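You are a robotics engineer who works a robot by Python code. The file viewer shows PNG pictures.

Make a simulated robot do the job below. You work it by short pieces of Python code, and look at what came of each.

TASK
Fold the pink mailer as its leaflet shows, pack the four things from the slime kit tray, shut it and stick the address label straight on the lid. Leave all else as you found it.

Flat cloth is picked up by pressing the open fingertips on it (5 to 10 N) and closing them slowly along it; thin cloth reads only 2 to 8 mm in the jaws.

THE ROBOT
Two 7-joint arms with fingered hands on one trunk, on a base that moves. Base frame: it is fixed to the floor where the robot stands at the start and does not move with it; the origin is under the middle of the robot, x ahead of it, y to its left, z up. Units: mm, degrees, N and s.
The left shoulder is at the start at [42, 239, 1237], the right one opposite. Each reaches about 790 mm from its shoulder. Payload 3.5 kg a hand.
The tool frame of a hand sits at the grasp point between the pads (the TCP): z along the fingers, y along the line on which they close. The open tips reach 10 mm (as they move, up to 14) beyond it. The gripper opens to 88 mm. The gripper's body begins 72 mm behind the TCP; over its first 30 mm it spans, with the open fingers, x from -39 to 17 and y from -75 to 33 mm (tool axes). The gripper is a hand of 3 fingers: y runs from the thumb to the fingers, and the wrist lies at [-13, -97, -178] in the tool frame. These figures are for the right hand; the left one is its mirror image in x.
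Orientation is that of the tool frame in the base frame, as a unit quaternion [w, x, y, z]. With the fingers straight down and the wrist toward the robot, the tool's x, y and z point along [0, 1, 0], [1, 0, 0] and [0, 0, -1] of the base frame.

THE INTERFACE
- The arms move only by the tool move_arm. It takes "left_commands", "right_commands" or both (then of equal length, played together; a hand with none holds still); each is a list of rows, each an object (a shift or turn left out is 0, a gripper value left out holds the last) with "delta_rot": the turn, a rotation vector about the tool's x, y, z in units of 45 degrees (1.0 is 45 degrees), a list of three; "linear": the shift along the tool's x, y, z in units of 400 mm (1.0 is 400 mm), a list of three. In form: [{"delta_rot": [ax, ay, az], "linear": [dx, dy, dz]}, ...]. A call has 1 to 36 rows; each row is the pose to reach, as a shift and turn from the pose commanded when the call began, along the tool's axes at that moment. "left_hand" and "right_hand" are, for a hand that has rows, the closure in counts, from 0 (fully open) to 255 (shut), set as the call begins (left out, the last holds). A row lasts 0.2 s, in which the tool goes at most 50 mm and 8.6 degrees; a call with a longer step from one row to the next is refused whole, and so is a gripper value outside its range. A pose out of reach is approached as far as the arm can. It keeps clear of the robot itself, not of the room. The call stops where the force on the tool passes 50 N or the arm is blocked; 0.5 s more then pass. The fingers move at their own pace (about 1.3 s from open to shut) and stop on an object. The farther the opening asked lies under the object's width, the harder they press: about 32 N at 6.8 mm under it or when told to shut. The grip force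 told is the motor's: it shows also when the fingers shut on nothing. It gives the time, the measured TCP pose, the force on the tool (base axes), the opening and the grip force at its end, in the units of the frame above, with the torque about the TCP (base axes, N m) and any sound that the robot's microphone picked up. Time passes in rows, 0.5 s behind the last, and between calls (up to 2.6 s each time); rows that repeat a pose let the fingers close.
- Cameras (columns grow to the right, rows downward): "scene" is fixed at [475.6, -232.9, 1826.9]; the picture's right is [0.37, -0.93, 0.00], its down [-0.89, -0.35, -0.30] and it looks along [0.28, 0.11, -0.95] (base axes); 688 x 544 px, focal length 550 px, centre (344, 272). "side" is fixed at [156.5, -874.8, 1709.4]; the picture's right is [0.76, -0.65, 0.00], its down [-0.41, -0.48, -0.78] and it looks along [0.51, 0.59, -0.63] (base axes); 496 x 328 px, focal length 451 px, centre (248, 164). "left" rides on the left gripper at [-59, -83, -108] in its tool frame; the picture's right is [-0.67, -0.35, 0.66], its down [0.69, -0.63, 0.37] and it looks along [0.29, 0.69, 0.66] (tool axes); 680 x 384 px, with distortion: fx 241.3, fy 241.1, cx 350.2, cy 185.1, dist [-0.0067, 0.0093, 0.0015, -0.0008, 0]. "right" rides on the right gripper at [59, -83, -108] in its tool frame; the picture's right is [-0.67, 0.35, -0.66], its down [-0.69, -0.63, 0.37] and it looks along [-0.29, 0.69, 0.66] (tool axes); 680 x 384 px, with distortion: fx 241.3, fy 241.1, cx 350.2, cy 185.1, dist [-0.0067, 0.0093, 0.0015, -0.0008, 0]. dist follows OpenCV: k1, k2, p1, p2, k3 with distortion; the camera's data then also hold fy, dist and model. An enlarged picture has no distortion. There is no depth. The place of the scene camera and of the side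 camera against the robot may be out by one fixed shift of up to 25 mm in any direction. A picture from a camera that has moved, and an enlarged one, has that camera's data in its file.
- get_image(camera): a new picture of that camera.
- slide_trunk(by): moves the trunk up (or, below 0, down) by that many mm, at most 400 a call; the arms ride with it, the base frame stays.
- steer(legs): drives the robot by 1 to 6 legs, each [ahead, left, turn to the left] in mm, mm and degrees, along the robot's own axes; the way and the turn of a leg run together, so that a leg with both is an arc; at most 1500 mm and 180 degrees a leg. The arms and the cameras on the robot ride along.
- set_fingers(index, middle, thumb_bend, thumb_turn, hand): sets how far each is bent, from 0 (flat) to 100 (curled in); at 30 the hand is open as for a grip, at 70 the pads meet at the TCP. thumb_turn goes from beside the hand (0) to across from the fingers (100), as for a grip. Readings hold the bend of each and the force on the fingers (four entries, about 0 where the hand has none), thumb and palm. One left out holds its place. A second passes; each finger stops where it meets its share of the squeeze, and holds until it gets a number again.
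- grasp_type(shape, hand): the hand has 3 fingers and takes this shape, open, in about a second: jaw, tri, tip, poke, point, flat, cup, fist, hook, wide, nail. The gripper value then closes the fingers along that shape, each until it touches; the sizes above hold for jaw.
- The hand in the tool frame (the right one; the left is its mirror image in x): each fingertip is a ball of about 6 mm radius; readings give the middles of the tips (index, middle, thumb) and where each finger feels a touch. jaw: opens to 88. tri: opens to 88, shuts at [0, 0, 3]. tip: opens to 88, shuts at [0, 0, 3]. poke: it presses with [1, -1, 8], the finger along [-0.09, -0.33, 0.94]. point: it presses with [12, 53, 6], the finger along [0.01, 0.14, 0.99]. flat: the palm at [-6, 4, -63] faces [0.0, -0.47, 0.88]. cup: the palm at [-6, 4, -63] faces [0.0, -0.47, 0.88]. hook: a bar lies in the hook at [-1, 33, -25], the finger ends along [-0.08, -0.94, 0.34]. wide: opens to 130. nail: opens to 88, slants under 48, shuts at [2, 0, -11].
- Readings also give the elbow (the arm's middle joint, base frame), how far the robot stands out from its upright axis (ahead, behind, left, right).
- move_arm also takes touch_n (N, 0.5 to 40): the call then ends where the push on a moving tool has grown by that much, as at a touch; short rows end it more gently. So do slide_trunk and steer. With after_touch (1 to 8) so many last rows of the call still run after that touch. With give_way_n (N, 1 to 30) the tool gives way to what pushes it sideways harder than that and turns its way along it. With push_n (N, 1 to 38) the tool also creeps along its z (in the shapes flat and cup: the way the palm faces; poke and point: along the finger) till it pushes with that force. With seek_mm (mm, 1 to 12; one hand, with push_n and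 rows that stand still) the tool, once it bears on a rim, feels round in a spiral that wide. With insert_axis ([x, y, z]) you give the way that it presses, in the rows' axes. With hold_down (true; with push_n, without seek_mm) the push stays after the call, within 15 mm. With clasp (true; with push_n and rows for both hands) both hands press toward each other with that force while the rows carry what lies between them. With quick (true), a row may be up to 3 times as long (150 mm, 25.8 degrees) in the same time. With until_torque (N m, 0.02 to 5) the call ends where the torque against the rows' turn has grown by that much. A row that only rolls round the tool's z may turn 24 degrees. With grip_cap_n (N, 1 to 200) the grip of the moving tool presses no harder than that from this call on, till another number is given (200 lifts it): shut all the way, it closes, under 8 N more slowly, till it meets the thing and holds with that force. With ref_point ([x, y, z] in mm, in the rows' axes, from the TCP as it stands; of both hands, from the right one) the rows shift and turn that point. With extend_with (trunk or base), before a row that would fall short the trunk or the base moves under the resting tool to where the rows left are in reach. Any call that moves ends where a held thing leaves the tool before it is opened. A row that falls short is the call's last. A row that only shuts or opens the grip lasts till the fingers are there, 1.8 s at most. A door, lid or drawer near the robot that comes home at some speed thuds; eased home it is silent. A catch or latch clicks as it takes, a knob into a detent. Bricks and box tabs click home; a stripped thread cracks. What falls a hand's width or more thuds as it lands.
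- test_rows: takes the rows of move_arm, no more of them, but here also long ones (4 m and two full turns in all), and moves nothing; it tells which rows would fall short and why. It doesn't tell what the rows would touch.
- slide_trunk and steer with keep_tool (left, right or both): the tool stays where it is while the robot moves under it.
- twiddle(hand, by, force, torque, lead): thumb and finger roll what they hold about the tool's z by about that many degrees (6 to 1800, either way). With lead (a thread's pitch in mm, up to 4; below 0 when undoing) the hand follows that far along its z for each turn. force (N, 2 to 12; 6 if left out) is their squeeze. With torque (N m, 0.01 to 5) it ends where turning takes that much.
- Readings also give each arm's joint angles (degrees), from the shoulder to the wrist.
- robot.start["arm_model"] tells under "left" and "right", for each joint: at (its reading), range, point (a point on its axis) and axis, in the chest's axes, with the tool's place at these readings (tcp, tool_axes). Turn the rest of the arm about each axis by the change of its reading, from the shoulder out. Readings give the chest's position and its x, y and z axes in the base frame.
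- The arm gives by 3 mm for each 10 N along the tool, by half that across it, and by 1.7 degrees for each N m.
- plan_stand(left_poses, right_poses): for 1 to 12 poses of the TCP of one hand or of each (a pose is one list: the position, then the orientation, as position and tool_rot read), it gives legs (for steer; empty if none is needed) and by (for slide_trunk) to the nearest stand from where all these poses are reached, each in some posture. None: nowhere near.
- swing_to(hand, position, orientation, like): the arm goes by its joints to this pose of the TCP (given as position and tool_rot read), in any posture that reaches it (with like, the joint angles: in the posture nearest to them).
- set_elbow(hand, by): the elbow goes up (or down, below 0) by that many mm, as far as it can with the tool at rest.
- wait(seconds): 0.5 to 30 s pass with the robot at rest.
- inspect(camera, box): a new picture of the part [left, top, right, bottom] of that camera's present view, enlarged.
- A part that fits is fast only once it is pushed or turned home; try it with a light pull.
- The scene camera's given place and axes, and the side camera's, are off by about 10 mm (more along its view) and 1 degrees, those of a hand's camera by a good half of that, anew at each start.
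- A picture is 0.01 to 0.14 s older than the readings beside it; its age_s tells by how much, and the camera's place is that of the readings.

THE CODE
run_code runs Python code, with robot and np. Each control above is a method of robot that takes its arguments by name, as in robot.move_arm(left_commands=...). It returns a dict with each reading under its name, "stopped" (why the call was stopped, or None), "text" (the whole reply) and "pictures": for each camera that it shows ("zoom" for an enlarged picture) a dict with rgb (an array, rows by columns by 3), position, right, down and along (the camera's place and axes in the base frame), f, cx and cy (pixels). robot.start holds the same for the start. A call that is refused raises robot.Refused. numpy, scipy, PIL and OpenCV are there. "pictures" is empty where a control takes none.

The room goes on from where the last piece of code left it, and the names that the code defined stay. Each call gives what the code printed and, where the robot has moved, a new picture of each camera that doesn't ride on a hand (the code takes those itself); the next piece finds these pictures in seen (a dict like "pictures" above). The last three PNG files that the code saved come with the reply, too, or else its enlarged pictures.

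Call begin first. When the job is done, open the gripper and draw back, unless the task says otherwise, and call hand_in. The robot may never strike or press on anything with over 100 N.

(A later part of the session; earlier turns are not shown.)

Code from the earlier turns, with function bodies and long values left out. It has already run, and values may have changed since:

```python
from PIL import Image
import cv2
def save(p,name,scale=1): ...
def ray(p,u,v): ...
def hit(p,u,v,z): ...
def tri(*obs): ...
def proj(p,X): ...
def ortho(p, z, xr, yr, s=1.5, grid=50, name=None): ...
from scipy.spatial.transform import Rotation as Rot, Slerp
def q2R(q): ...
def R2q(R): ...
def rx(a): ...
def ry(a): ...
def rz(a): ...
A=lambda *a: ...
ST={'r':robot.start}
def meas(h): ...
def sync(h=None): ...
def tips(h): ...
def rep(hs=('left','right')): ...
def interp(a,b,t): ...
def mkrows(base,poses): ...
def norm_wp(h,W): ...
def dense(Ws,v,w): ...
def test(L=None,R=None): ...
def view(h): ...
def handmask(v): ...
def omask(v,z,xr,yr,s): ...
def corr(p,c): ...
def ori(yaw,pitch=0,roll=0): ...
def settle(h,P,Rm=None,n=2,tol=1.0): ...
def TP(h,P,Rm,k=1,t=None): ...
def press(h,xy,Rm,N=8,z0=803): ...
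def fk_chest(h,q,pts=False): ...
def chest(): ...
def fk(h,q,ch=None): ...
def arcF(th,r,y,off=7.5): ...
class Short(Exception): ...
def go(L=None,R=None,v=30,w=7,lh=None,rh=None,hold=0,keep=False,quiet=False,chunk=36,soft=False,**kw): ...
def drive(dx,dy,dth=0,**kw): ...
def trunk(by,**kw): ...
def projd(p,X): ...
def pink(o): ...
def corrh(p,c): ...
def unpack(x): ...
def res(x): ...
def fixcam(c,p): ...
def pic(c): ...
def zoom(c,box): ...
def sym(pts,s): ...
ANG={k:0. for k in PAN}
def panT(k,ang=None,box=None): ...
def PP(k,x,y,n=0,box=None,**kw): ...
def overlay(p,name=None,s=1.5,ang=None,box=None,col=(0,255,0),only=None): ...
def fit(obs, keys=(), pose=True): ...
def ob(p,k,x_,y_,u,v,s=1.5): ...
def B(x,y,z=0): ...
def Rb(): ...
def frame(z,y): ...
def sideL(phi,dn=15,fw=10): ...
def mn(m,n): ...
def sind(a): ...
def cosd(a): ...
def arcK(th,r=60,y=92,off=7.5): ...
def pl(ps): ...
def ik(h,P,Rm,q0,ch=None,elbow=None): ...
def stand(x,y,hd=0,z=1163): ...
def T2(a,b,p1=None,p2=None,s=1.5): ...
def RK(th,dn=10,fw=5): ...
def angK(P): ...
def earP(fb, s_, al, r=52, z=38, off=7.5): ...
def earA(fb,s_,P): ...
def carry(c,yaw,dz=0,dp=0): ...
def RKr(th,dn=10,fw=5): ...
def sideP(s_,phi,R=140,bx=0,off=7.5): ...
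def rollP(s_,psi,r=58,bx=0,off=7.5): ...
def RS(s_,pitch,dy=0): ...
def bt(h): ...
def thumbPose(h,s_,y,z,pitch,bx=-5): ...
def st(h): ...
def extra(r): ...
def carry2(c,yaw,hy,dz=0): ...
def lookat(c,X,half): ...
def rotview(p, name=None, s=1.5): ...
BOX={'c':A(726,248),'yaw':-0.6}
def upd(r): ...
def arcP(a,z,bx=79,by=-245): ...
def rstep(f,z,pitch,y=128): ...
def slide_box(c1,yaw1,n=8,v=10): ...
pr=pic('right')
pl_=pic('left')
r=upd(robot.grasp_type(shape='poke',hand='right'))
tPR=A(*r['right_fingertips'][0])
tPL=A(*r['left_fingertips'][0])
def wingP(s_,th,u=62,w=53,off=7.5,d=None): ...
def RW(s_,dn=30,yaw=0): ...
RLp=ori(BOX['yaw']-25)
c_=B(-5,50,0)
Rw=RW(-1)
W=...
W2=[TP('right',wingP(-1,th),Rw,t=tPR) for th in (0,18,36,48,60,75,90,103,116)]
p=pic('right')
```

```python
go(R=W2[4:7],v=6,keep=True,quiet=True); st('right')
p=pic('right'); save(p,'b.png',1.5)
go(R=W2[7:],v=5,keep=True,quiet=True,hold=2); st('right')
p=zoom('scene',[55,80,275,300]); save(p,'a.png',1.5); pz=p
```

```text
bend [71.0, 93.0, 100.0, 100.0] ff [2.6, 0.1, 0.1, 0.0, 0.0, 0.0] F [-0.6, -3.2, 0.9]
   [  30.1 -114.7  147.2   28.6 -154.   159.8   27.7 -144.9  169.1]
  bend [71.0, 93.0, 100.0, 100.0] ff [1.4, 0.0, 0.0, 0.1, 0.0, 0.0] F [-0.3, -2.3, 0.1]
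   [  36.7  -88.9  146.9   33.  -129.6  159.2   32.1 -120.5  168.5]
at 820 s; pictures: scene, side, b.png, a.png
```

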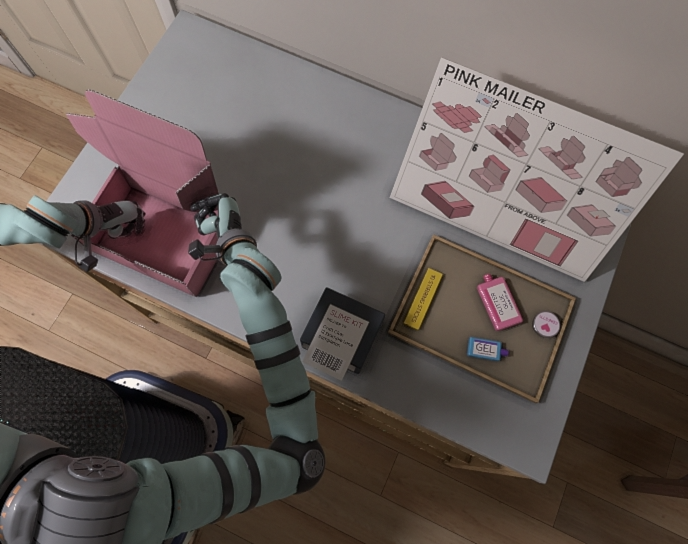

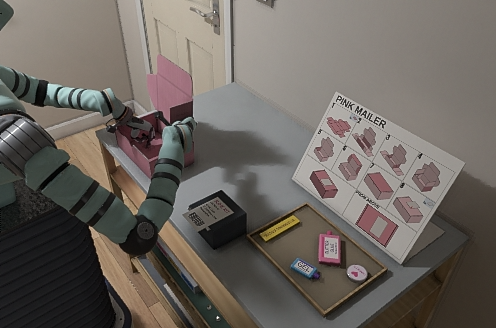

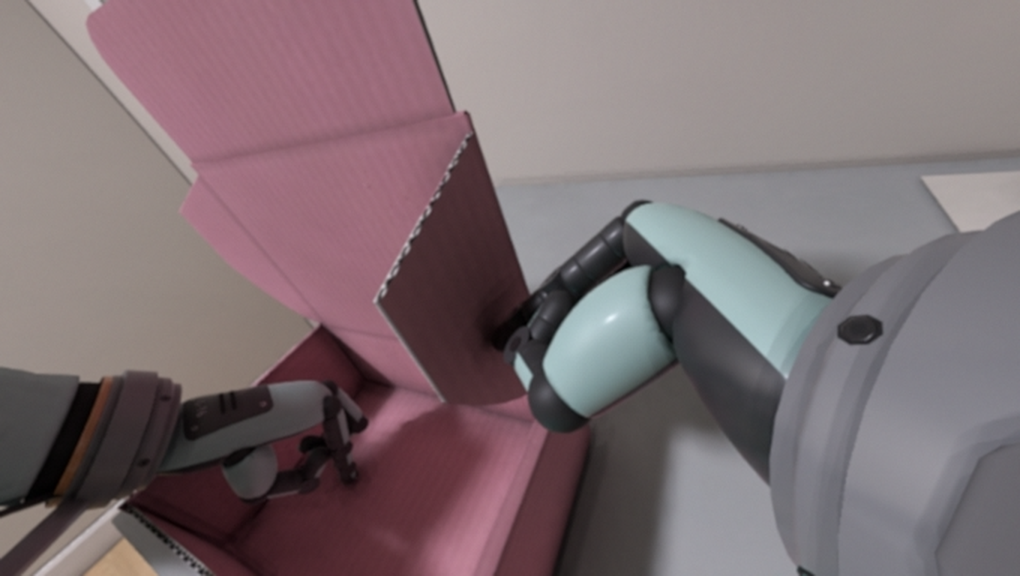

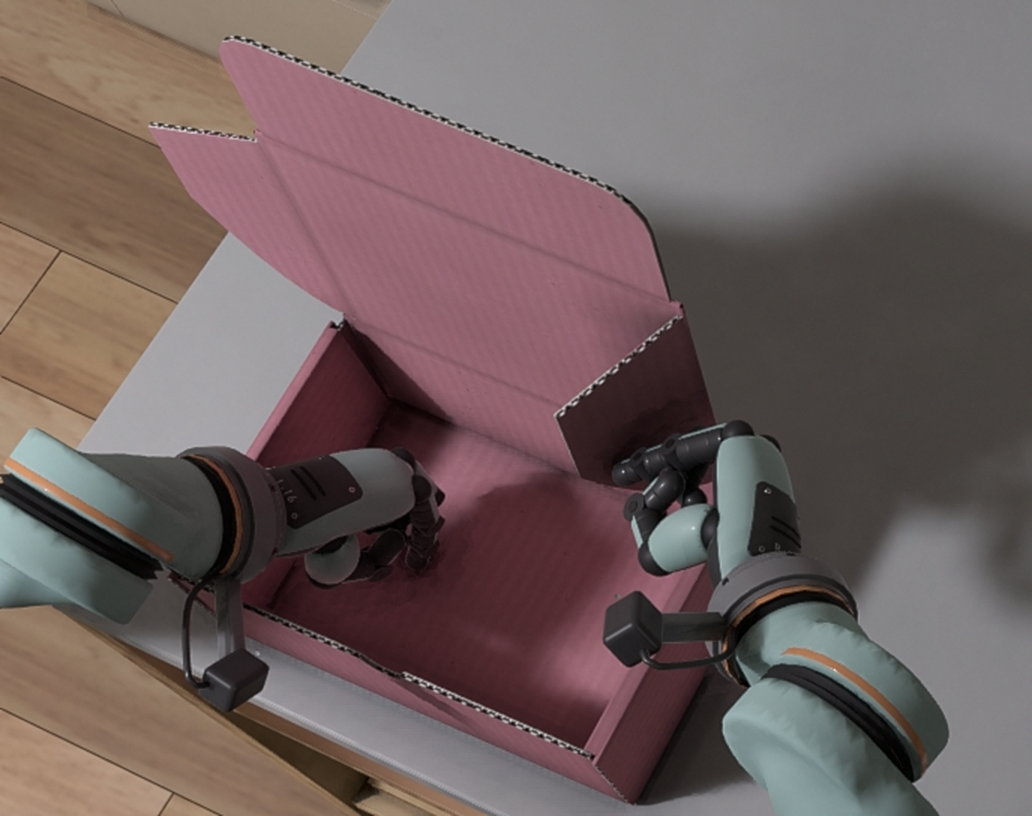

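```python
fit([ob(pz,'OR',-78,-198,593,760),ob(pz,'OR',-78,-118,636,803),ob(pz,'OL',78,198,331,324),ob(pz,'WR',275,-177,556,415),ob(pz,'WL',275,177,149,124),ob(pz,'lid',305.5,-107,681,303)],['WR','lid'],True)
go(R=[TP('right',wingP(-1,th,d=0),Rw,t=tPR) for th in (100,85,70)]+[TP('right',wingP(-1,70,d=0,off=60),Rw,t=tPR)],v=8,keep=True,quiet=True); st('right')
p=zoom('scene',[55,80,275,300]); save(p,'a.png',1.5); pz=p
pr=pic('right'); save(pr,'b.png',1.5)
```

```text
box [726.7 231.8] yaw -1.5 {'WR': np.float64(120.8), 'lid': np.float64(-3.9)} res [ 1.8  0.6 -1.1  1.1  0.1 -1.3 -0.4  0.3 -1.1 -0.5  0.8 -0.3]
  bend [71.0, 93.0, 100.0, 100.0] ff [0.0, 0.0, 0.0, 0.0, 0.0, 0.0] F [-0.1, -0.2, -0.4]
   [  58.1 -180.5  145.7   55.5 -221.2  158.    54.3 -212.2  167.3]
at 824 s; pictures: scene, side, a.png, b.png
```

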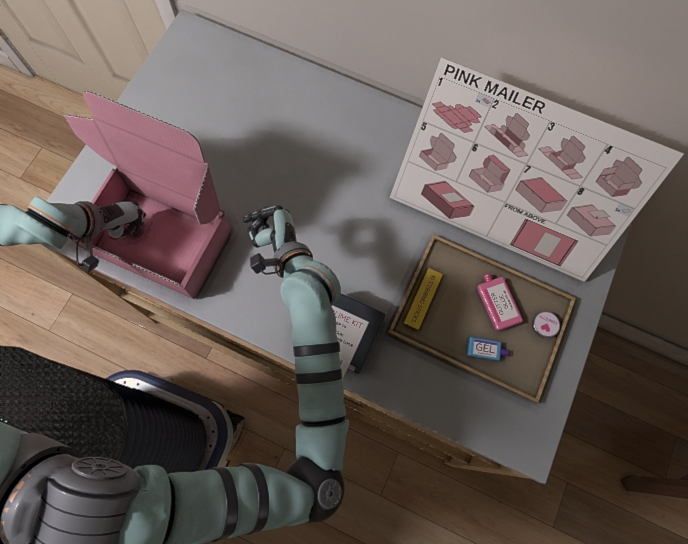

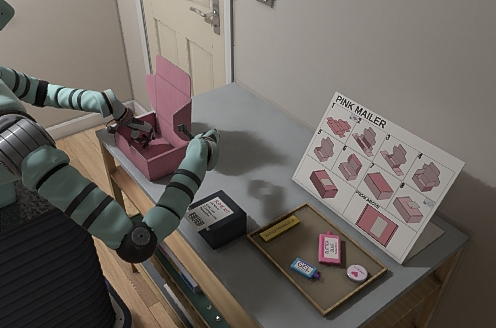

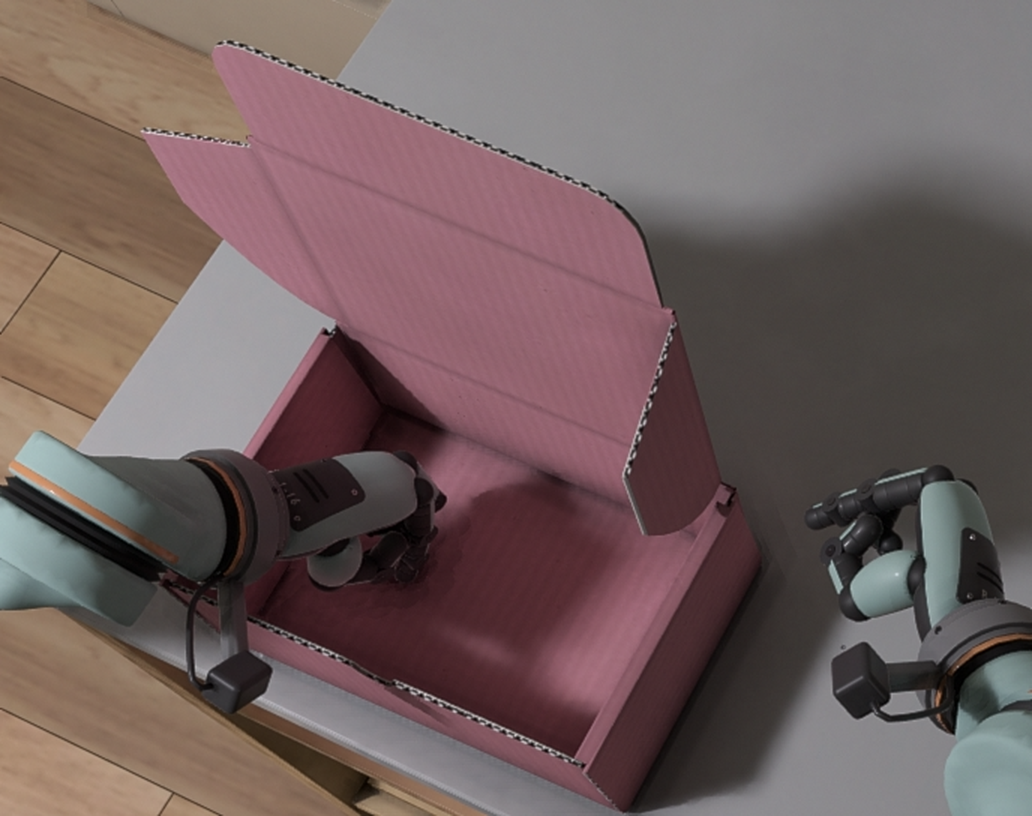

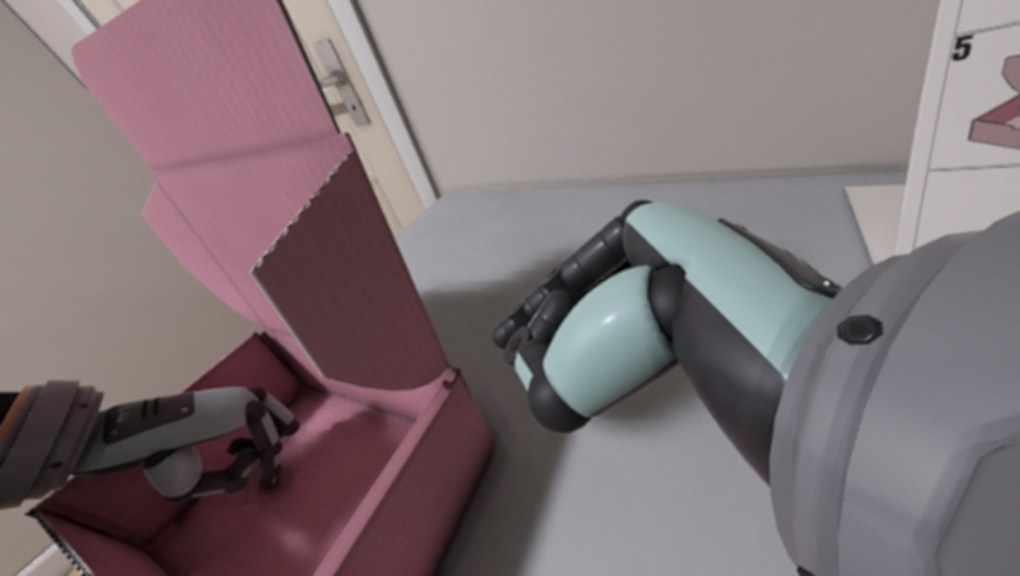

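```python
st('left')
fit([ob(pz,'OR',-78,-198,583,770),ob(pz,'OR',-78,-118,624,812),ob(pz,'OL',78,198,323,329),ob(pz,'WR',275,-177,625,477),ob(pz,'WL',275,177,142,130),ob(pz,'lid',305.5,-107,674,311),ob(pr,'WR',275,-177,254,270)],['WR','lid'],True)
def unpress(h,up=130):
    K=h[0].upper()
    go(**{K:meas(h)},hold=6,push_n=2,keep=True,quiet=True)
    p_,R_=meas(h); sync(h)
    go(**{K:(p_+A(0,0,8),R_)},v=2,quiet=True,keep=True)
    go(**{K:(p_+A(0,0,up),R_)},v=20,quiet=True)
unpress('left')
upd(robot.grasp_type(shape='poke',hand='left'))
go(L=TP('left',B(-40,220,190),RW(1,55,-30),t=tPL),R=(B(-60,-170,190),ori(40)),v=22,quiet=True)
p=zoom('scene',[55,80,275,300]); overlay(p,'a.png',only=['base','F','K','lid','tuck','WL','WR','OL','OR']); pz=p
```

```text
bend [75.0, 93.0, 100.0, 100.0] ff [14.1, 0.1, 0.1, 0.0, 0.1, 0.1] F [2.6, -1.1, 13.6]
   [-12.9  49.9  10.1  -4.1  60.9  48.   -7.4  46.8  42.1]
box [721.5 234.2] yaw -1.9 {'WR': np.float64(81.7), 'lid': np.float64(-4.1)} res [ 1.2  0.  -0.1  0.7  0.4 -0.7  1.2  0.7 -1.2 -0.9 -0.1  0.2 -1.6 -1.5]
TXT: ['left hand out of reach, approached as far as the arm can: row 11 (row 11: joint 4 at its end (1 is at the shoulder); short by 14.0 mm and 5.0 degrees)']
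left p [690.  445.2 966. ] err [  3.6 -12.5  -4.3] rerr 4.9 F [-0.4  0.2  0.7] w 0.1 ff [0.0, 0.0, 0.0, 0.0, 0.0, 0.1]
right p [655.6  66.  967.2] err [-0.2 -0.3 -1.8] rerr 0.3 F [ 0.2 -0.6 -0.1] w 0.1 ff [0.1, 0.0, 0.0, 0.0, 0.0, 0.1]
Traceback (most recent call last):
  File "code126", line 11, in <module>
    go(L=TP('left',B(-40,220,190),RW(1,55,-30),t=tPL),R=(B(-60,-170,190),ori(40)),v=22,quiet=True)
    ~~^^^^^^^^^^^^^^^^^^^^^^^^^^^^^^^^^^^^^^^^^^^^^^^^^^^^^^^^^^^^^^^^^^^^^^^^^^^^^^^^^^^^^^^^^^^^
  File "code27", line 26, in go
    if short and not soft: raise Short('fell short')
                           ^^^^^^^^^^^^^^^^^^^^^^^^^
Short: fell short
at 833 s; pictures: scene, side
```

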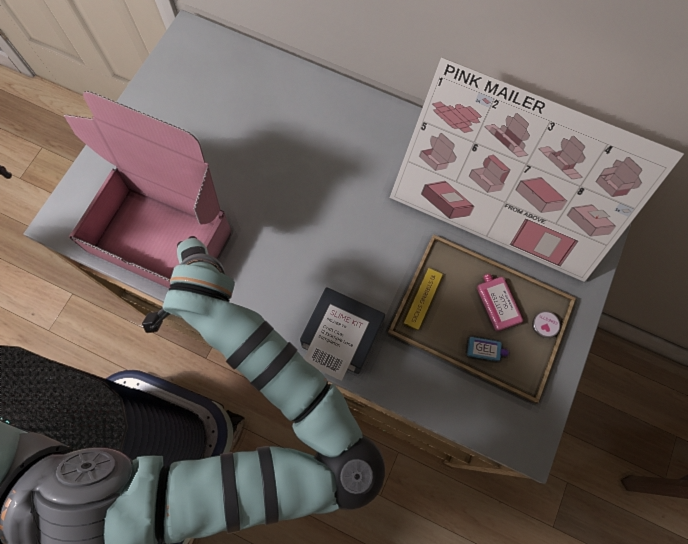

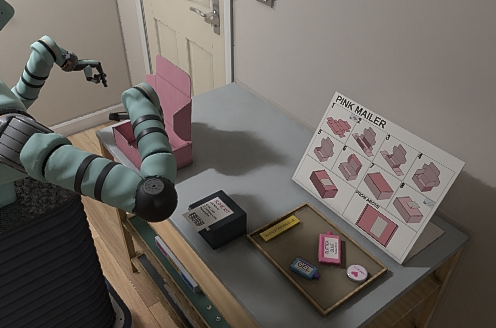

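```python
RRp=ori(BOX['yaw']+25); c_=B(-5,-35,0)
go(R=[(A(c_[0]-15,c_[1]-5,930),RRp)],v=25,quiet=True)
go(R=[(A(c_[0],c_[1],830),RRp)],v=20,quiet=True)
press('right',c_[:2],RRp,N=13)
Rw=RW(1)
tPL=A(*ST['r']['left_fingertips'][0])
W=[TP('left',B(40,240,170),RW(1,40,-10),t=tPL),TP('left',wingP(1,0,w=105,off=26),Rw,t=tPL),TP('left',wingP(1,0,w=55,off=22),Rw,t=tPL)]
W2=[TP('left',wingP(1,th,w=54),Rw,t=tPL) for th in (0,18,36,48,60,75,90,105,119)]
test(L=W+W2)
p=zoom('scene',[55,80,275,300]); overlay(p,'a.png',only=['base','F','K','lid','tuck','WL','WR','OL','OR']); pz=p
```

```text
right p [714.8 198.9 792.2] err [ 0.   0.1 -0.4] rerr 0.5 F [ 3.4  1.2 15.6] w 0.1 ff [15.4, 0.0, 0.1, 0.0, 0.0, 0.1]
every row is in reach
left fingertips at the last pose, as now bent (base frame): [[763.0, 320.0, 926.0], [761.0, 362.0, 939.0], [762.0, 350.0, 947.0]]
at 842 s; pictures: scene, side, a.png
```

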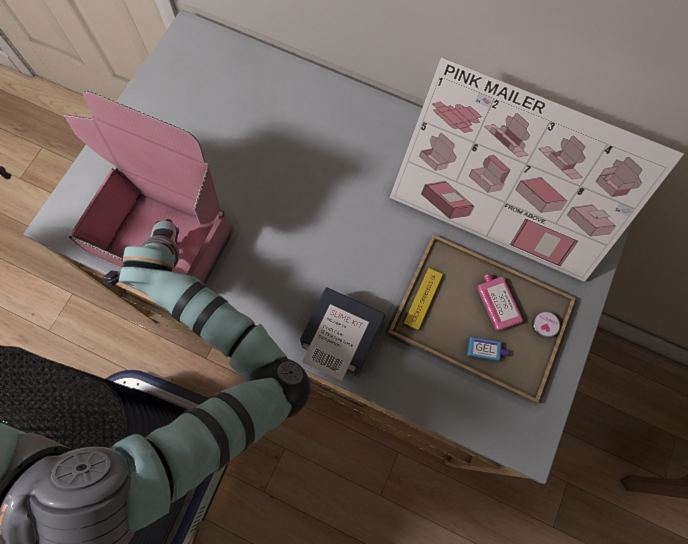

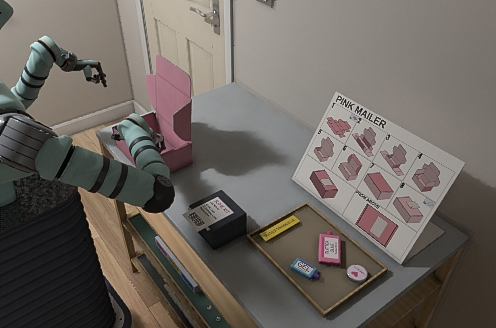

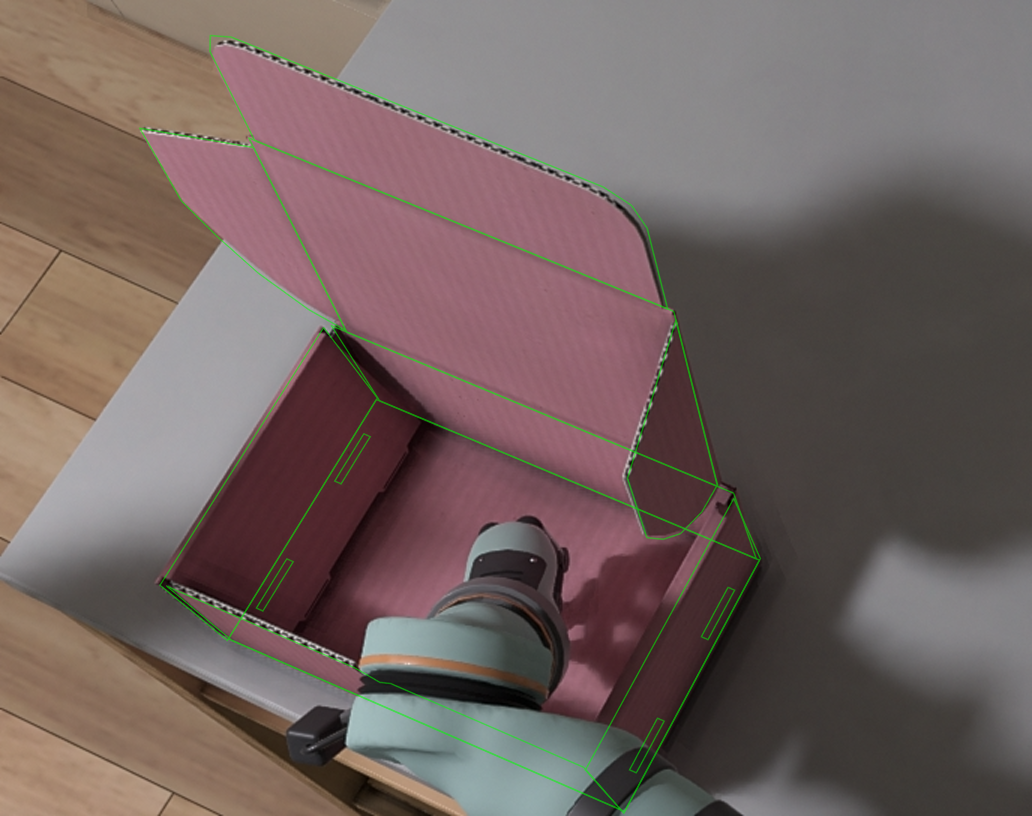

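```python
unpress('right',up=120)
drive(-55,0)
def campose(h,C,Rm):
    o=A(-59,-83,-108) if h=='left' else A(59,-83,-108)
    return (C-Rm@o,Rm)
PLc=campose('left',B(-215,116,104),ori(BOX['yaw']+5,45)); PRc=campose('right',B(-215,-116,104),ori(BOX['yaw']-5,45))
print(Rb().T@(PLc[0]-B(0,0)),Rb().T@(PRc[0]-B(0,0)))
WL=[(PLc[0]+A(-10,20,70),ori(-20,40)),PLc]; WR=[(PRc[0]+A(-10,-20,70),ori(20,40)),PRc]
test(L=WL,R=WR)
```

```text
[195.1, 249.8, -0.5] None [502.0, 261.0, 459.0, 436.0]
[-85.6 186.5  86.3] [ -85.6 -186.5   86.3]
left hand would fall short: row 1, 2 (row 1: joint 4 at its end (1 is at the shoulder); short by 28.0 mm and 55.0 degrees; another posture of the arm reaches the last pose; with extend_with the robot looks for a place from which the rows are in reach)
left fingertips at the last pose, as now bent (base frame): [[644.0, 420.0, 864.0], [611.0, 428.0, 892.0], [617.0, 416.0, 888.0]]
right fingertips at the last pose, as now bent (base frame): [[631.0, 52.0, 863.0], [599.0, 46.0, 891.0], [603.0, 59.0, 888.0]]
at 848 s; pictures: scene, side
```

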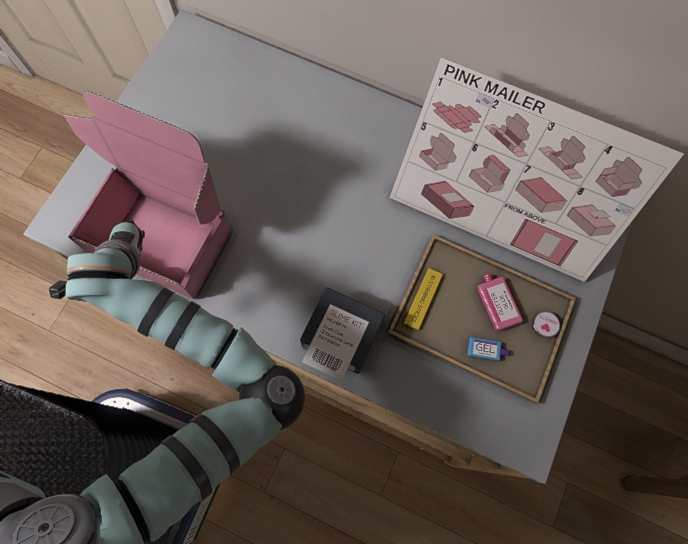

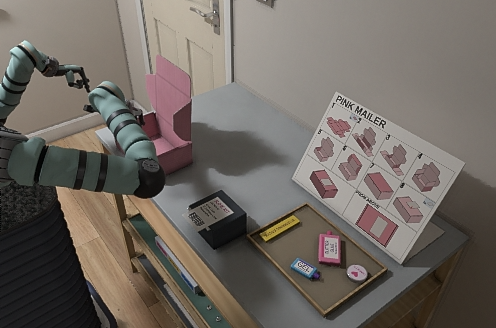

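```python
drive(-70,0)
print(ST['r']['left_joint angles'],ST['r']['right_joint angles'])
WL=[(PLc[0]+A(0,20,70),ori(-20,40)),PLc]; WR=[(PRc[0]+A(-10,-20,70),ori(20,40)),PRc]
r=test(L=WL,R=WR)
if 'every row' in r['text']:
    go(L=WL,R=WR,v=25)
    pL_=lookat('left',B(-75,113,80),30); save(pL_,'a.png',1.5)
    pR_=lookat('right',B(-75,-113,80),30); save(pR_,'b.png',1.5)
```

```text
[125.8, 245.7, -0.7] None [502.0, 261.0, 459.0, 436.0]
[22.1, 32.0, -0.4, 144.2, 72.3, -125.4, 114.1] [62.9, 41.4, -52.6, 121.7, 72.4, -103.3, 89.6]
every row is in reach
left fingertips at the last pose, as now bent (base frame): [[644.0, 421.0, 864.0], [611.0, 429.0, 892.0], [617.0, 417.0, 889.0]]
right fingertips at the last pose, as now bent (base frame): [[633.0, 53.0, 863.0], [600.0, 47.0, 891.0], [604.0, 59.0, 888.0]]
left p [642.  423.6 867. ] err [-0.2  0.1  1.7] rerr 0.2 F [0.1 0.1 0.9] w 0.1 ff [0.1, 0.1, 0.0, 0.0, 0.0, 0.0]
right p [628.8  50.1 865.1] err [-0.9 -0.6 -0.2] rerr 0.3 F [0.8 0.5 0. ] w 0.1 ff [0.1, 0.0, 0.1, 0.0, 0.0, 0.0]
at 853 s; pictures: scene, side, a.png, b.png
```

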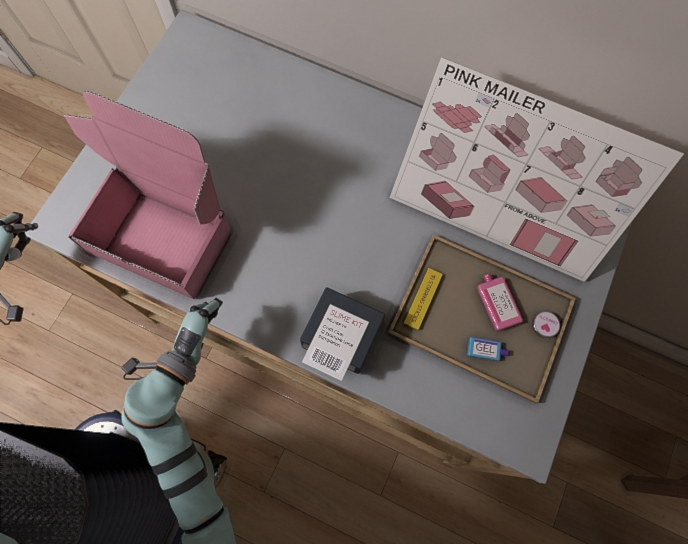

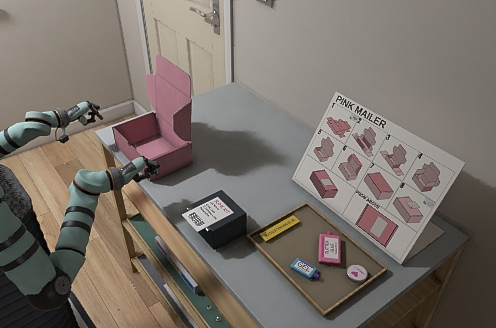

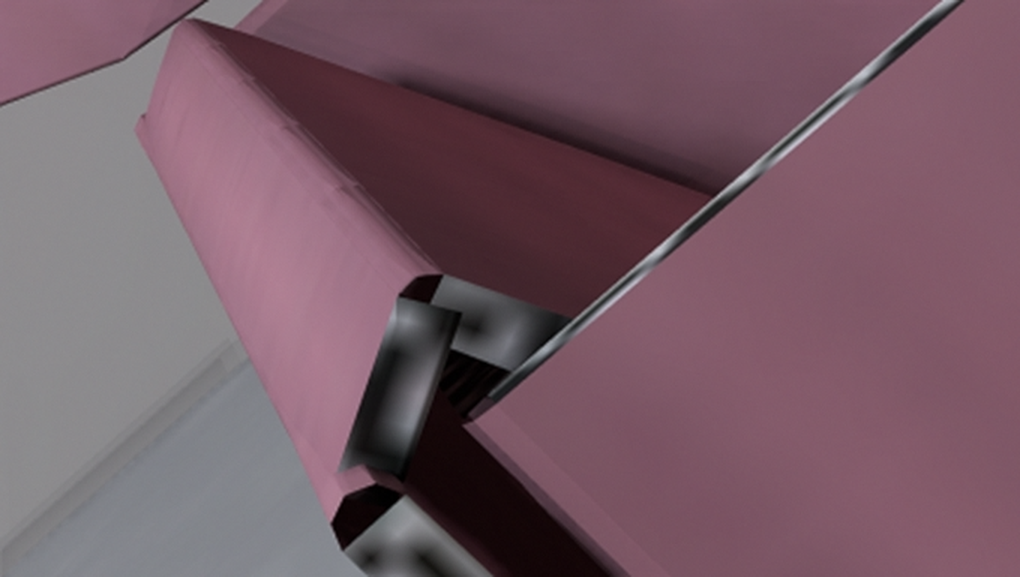

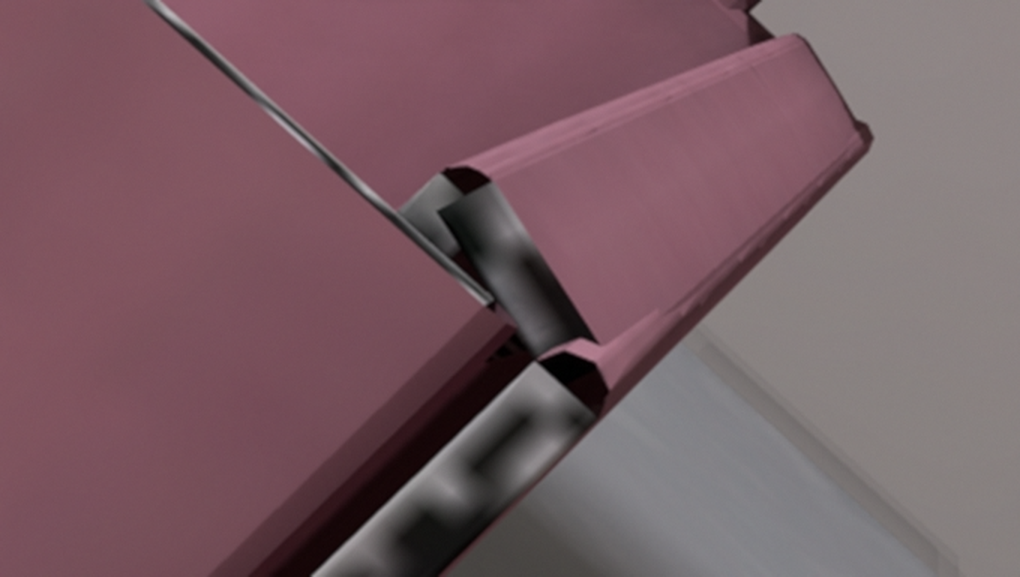

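```python
def endview(p,s_,bx=-74,sc=24,yr=(96,126),zr=(66,92)):
    ys=np.arange(yr[1],yr[0],-1/sc)*s_; 
    if s_<0: ys=ys[::-1]
    zs=np.arange(zr[1],zr[0],-1/sc)
    Y,Z_=np.meshgrid(ys,zs); P=B(0,0)+np.stack([np.full_like(Y,bx),Y,Z_],-1).reshape(-1,3)@Rb().T
    uv=projd(p,P).reshape(Y.shape+(2,)).astype(np.float32)-.5
    im=cv2.remap(np.ascontiguousarray(p['rgb']).astype(np.uint8),uv[...,0],uv[...,1],cv2.INTER_CUBIC)
    im=np.clip(im*1.3,0,255).astype(np.uint8)
    for k in range(0,im.shape[0],sc*2): im[k,::4]=(0,255,0)
    for k in range(0,im.shape[1],sc*2): im[::4,k]=(0,255,0)
    return im
Image.fromarray(np.hstack([endview(pL_,1),endview(pR_,-1)])).save('a.png')
```

```text
at 853 s; pictures: a.png
```

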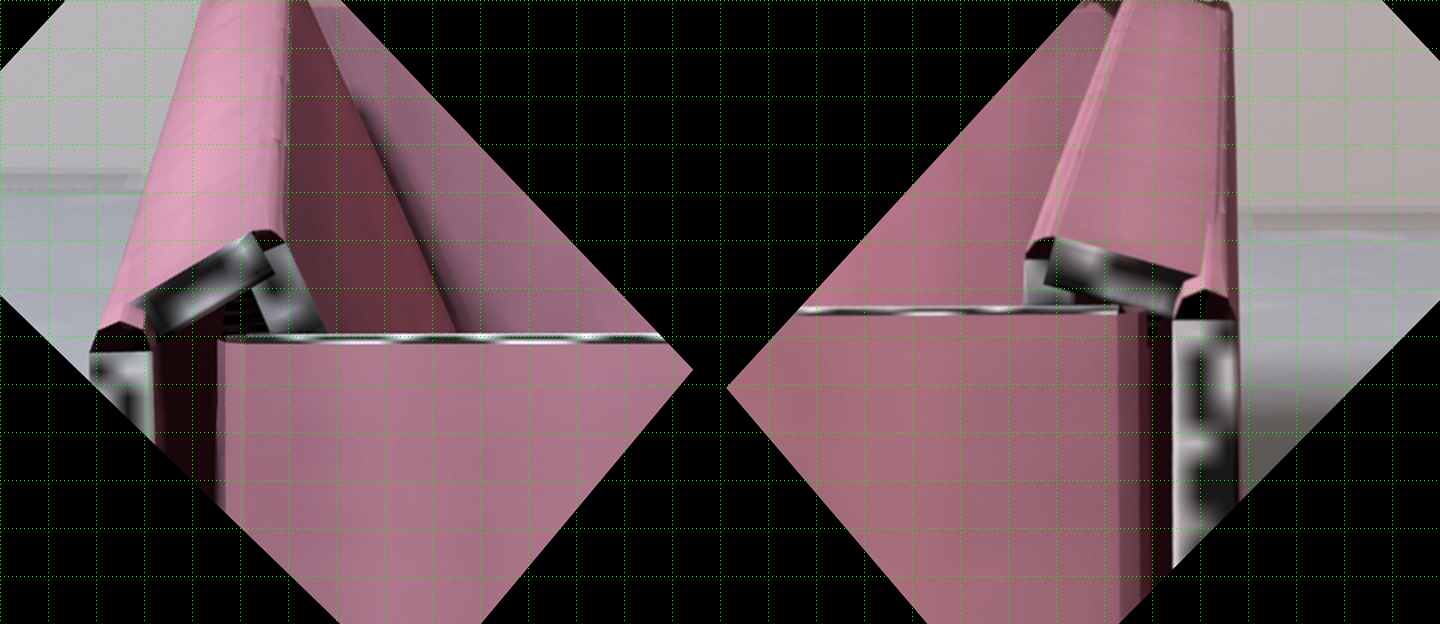

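```python
e0=np.hstack([endview(pL_,1),endview(pR_,-1)])
for i in range(3): upd(robot.wait(seconds=30))
pL2=lookat('left',B(-75,113,80),30); pR2=lookat('right',B(-75,-113,80),30)
e1=np.hstack([endview(pL2,1),endview(pR2,-1)])
Image.fromarray(np.vstack([e0[150:450],e1[150:450]])).save('a.png')
p=pic('left'); save(p,'b.png',1.5); p=pic('right'); save(p,'c.png',1.5)
```

```text
at 943 s; pictures: scene, side, a.png, b.png, c.png
```

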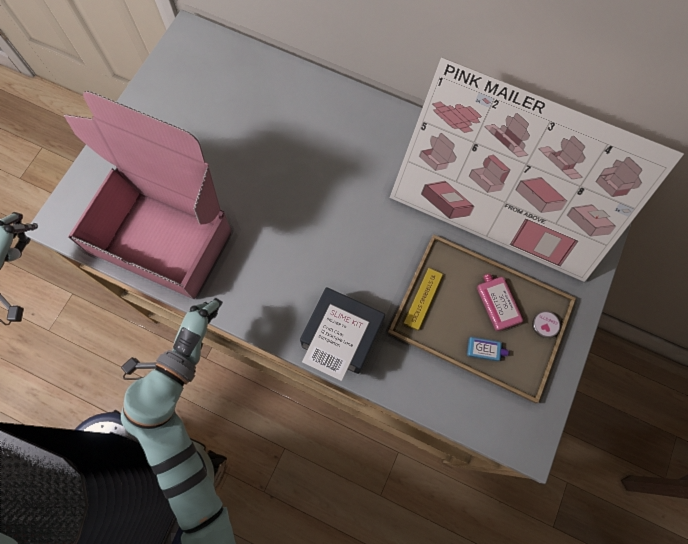

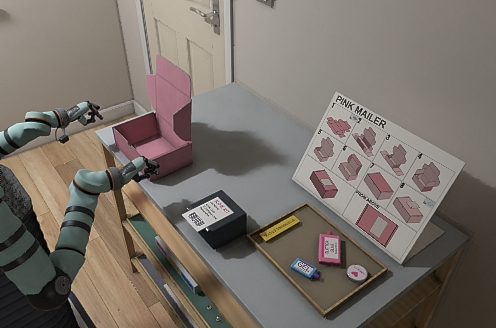

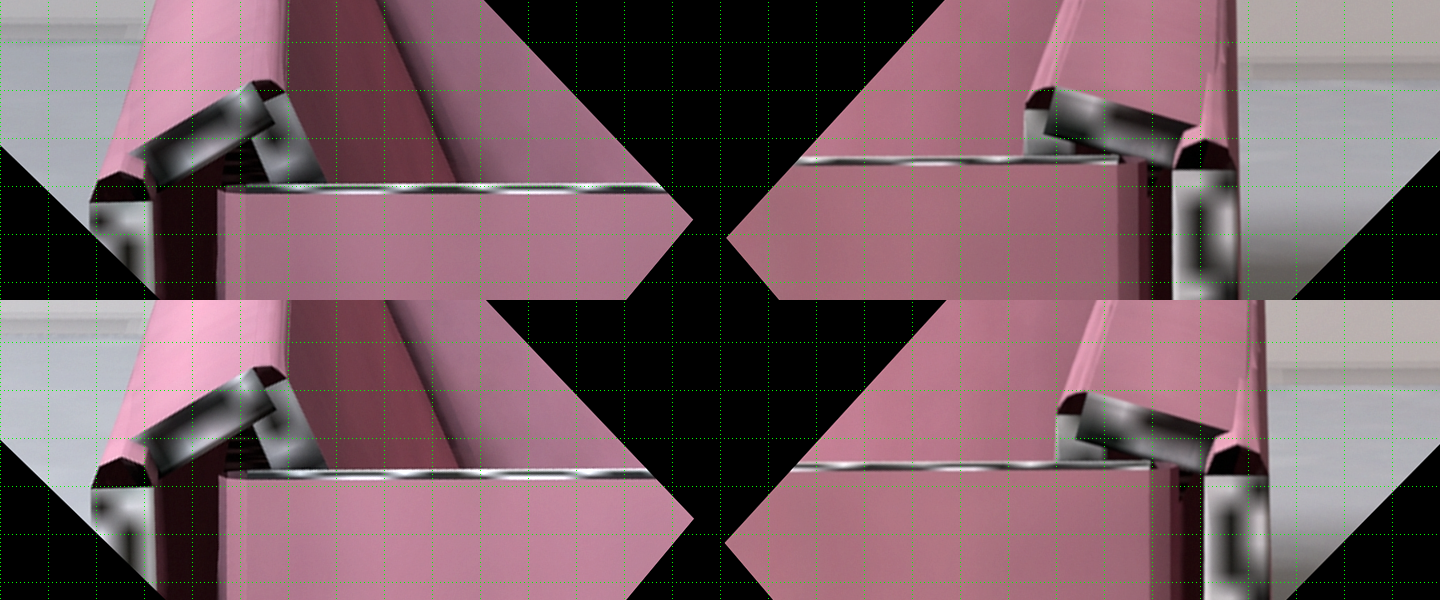

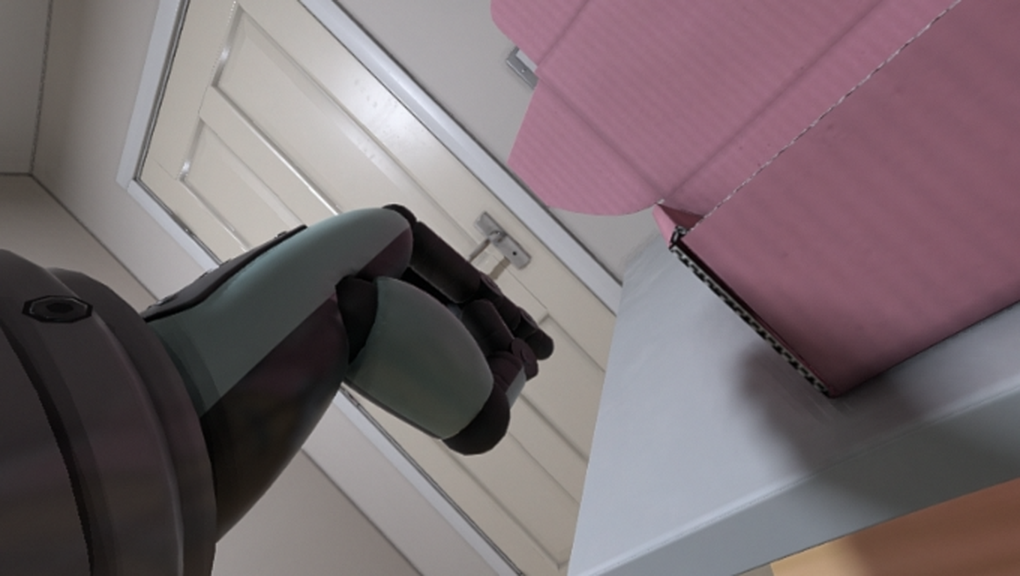

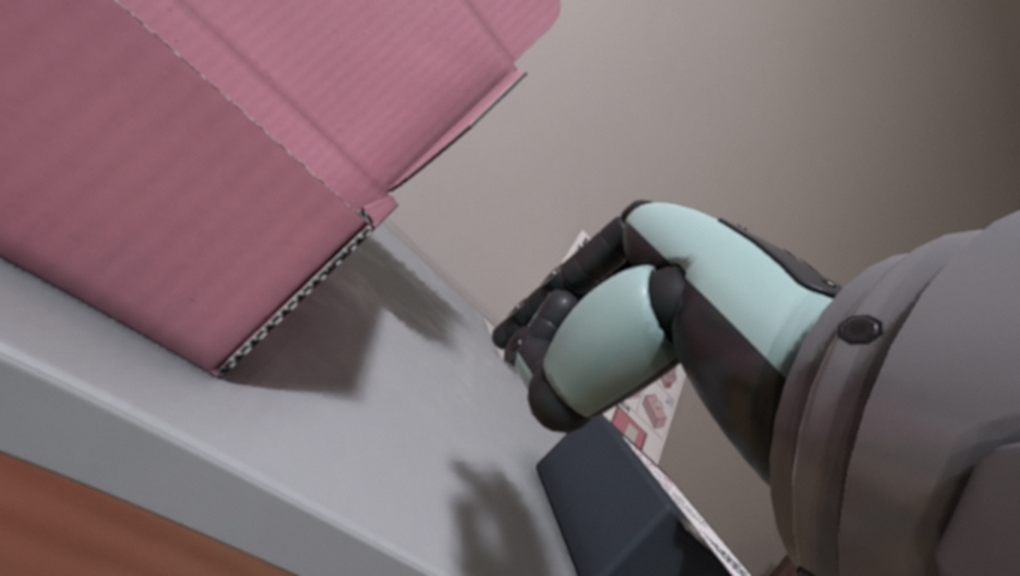

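```python
BOX['c']=A(*BOX['c'])+A(0,2)
def pokeR(h,yaw):
    f=A(-0.09,-0.33,0.94) if h=='right' else A(0.09,-0.33,0.94); f/=np.linalg.norm(f)
    R0=ori(yaw,19); v=R0@f; ax=np.cross(v,A(0,0,-1))
    return Rot.from_rotvec(ax/np.linalg.norm(ax)*np.arcsin(np.linalg.norm(ax))).as_matrix()@R0
Rl=pokeR('left',BOX['yaw']-50)
tPL=A(*ST['r']['left_fingertips'][0])
W=[TP('left',B(-110,170,170),ori(-25,30),t=tPL),TP('left',B(-70,-60,150),Rl,t=tPL),TP('left',B(-35,-112.6,125),Rl,t=tPL),TP('left',B(-35,-112.6,97),Rl,t=tPL)]
r=test(L=W)
if 'every row' in r['text']:
    go(L=W[:3],v=25,quiet=True); go(L=W[3:],v=10,quiet=True,hold=1); settle('left',*W[3]); st('left')
    pR2=lookat('right',B(-70,-113,86),45); Image.fromarray(np.hstack([endview(pR2,-1,zr=(74,104)),endview(pR2,-1,bx=-35,zr=(74,104))])).save('a.png')
```

```text
every row is in reach
left fingertips at the last pose, as now bent (base frame): [[682.0, 124.0, 877.0], [682.0, 145.0, 915.0], [674.0, 135.0, 911.0]]
  bend [71.0, 93.0, 100.0, 100.0] ff [0.1, 0.0, 0.0, 0.0, 0.0, 0.0] F [-0.3, 0.2, 0.3]
   [ -36.5 -111.7   96.9  -37.   -89.5  135.3  -45.5 -102.2  131.7]
at 949 s; pictures: scene, side, a.png
```

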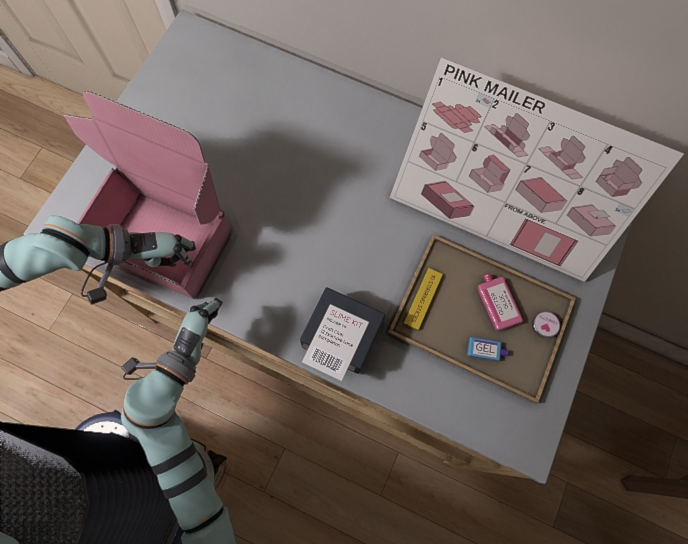

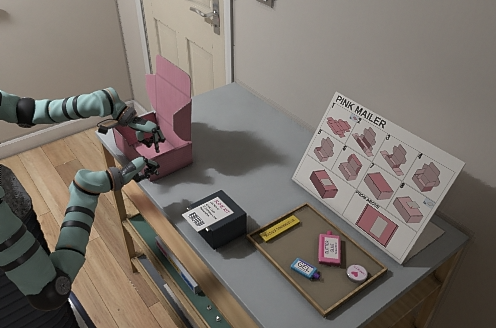

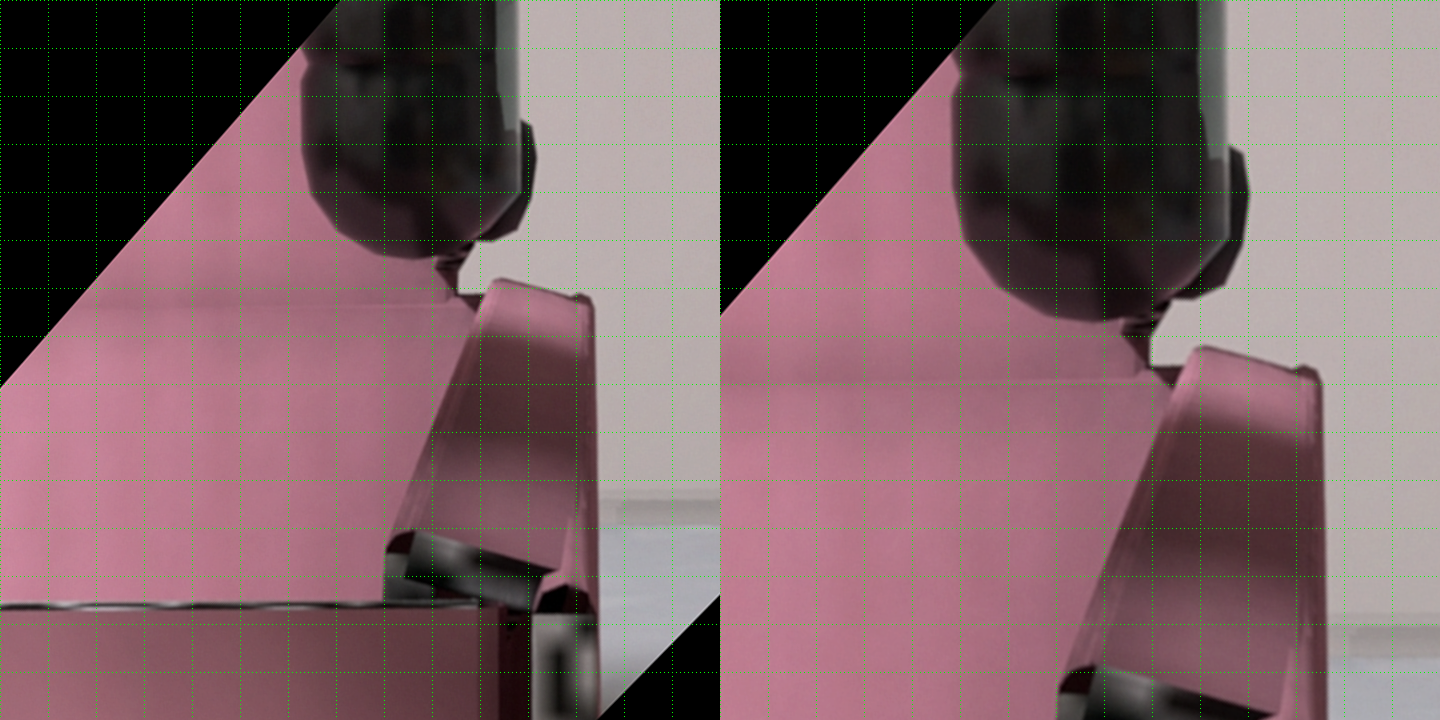

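```python
p0,R0=meas('left'); sync('left')
P1=p0+Rb()@A(1,-1.6,-4)
go(L=(P1,Rl),v=3,quiet=True,hold=1); print(bt('left')[0])
go(L=(P1+A(0,0,-10),Rl),v=2,touch_n=3,quiet=True,keep=True); print(bt('left')[0],ST['r']['left_contact_force'])
ims=[]
def snap(c,s_):
    p=lookat(c,B(-70,s_*113,84),45); ims.append(endview(p,s_,zr=(74,100),yr=(102,124),sc=20))
snap('right',-1)
for N in (12,24,34):
    r=go(L=meas('left'),hold=6,push_n=N,hold_down=True,keep=True,quiet=True); print(N,bt('left')[0],r['left_contact_force'],r['left_bend'],r['left_touch'] if 'left_touch' in r else '')
    snap('right',-1)
    if bt('left')[0][2]<82: break
while len(ims)<4: ims.append(ims[-1]*0)
Image.fromarray(np.vstack([np.hstack(ims[:2]),np.hstack(ims[2:4])])).save('a.png')
```

```text
[ -34.7 -113.5   91.7]
[ -35.6 -114.9   88.1] [-0.6, 0.0, 0.8]
!!! 952.9 heard: click, click
TXT: ['heard: click, click']
12 [ -35.6 -116.1   87.4] [-0.6, 1.1, 12.4] [71.0, 93.0, 100.0, 100.0] [[3.0, 2.8, 8.4], None, None]
24 [ -34.4 -115.8   86.5] [1.4, 1.6, 23.6] [71.0, 93.0, 100.0, 100.0] [[3.0, 3.1, 7.3], None, None]
34 [ -36.2 -113.9   86.7] [7.6, -0.8, 34.9] [72.0, 93.0, 100.0, 100.0] [[-1.8, -0.6, 7.4], None, None]
at 956 s; pictures: scene, side, a.png
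```

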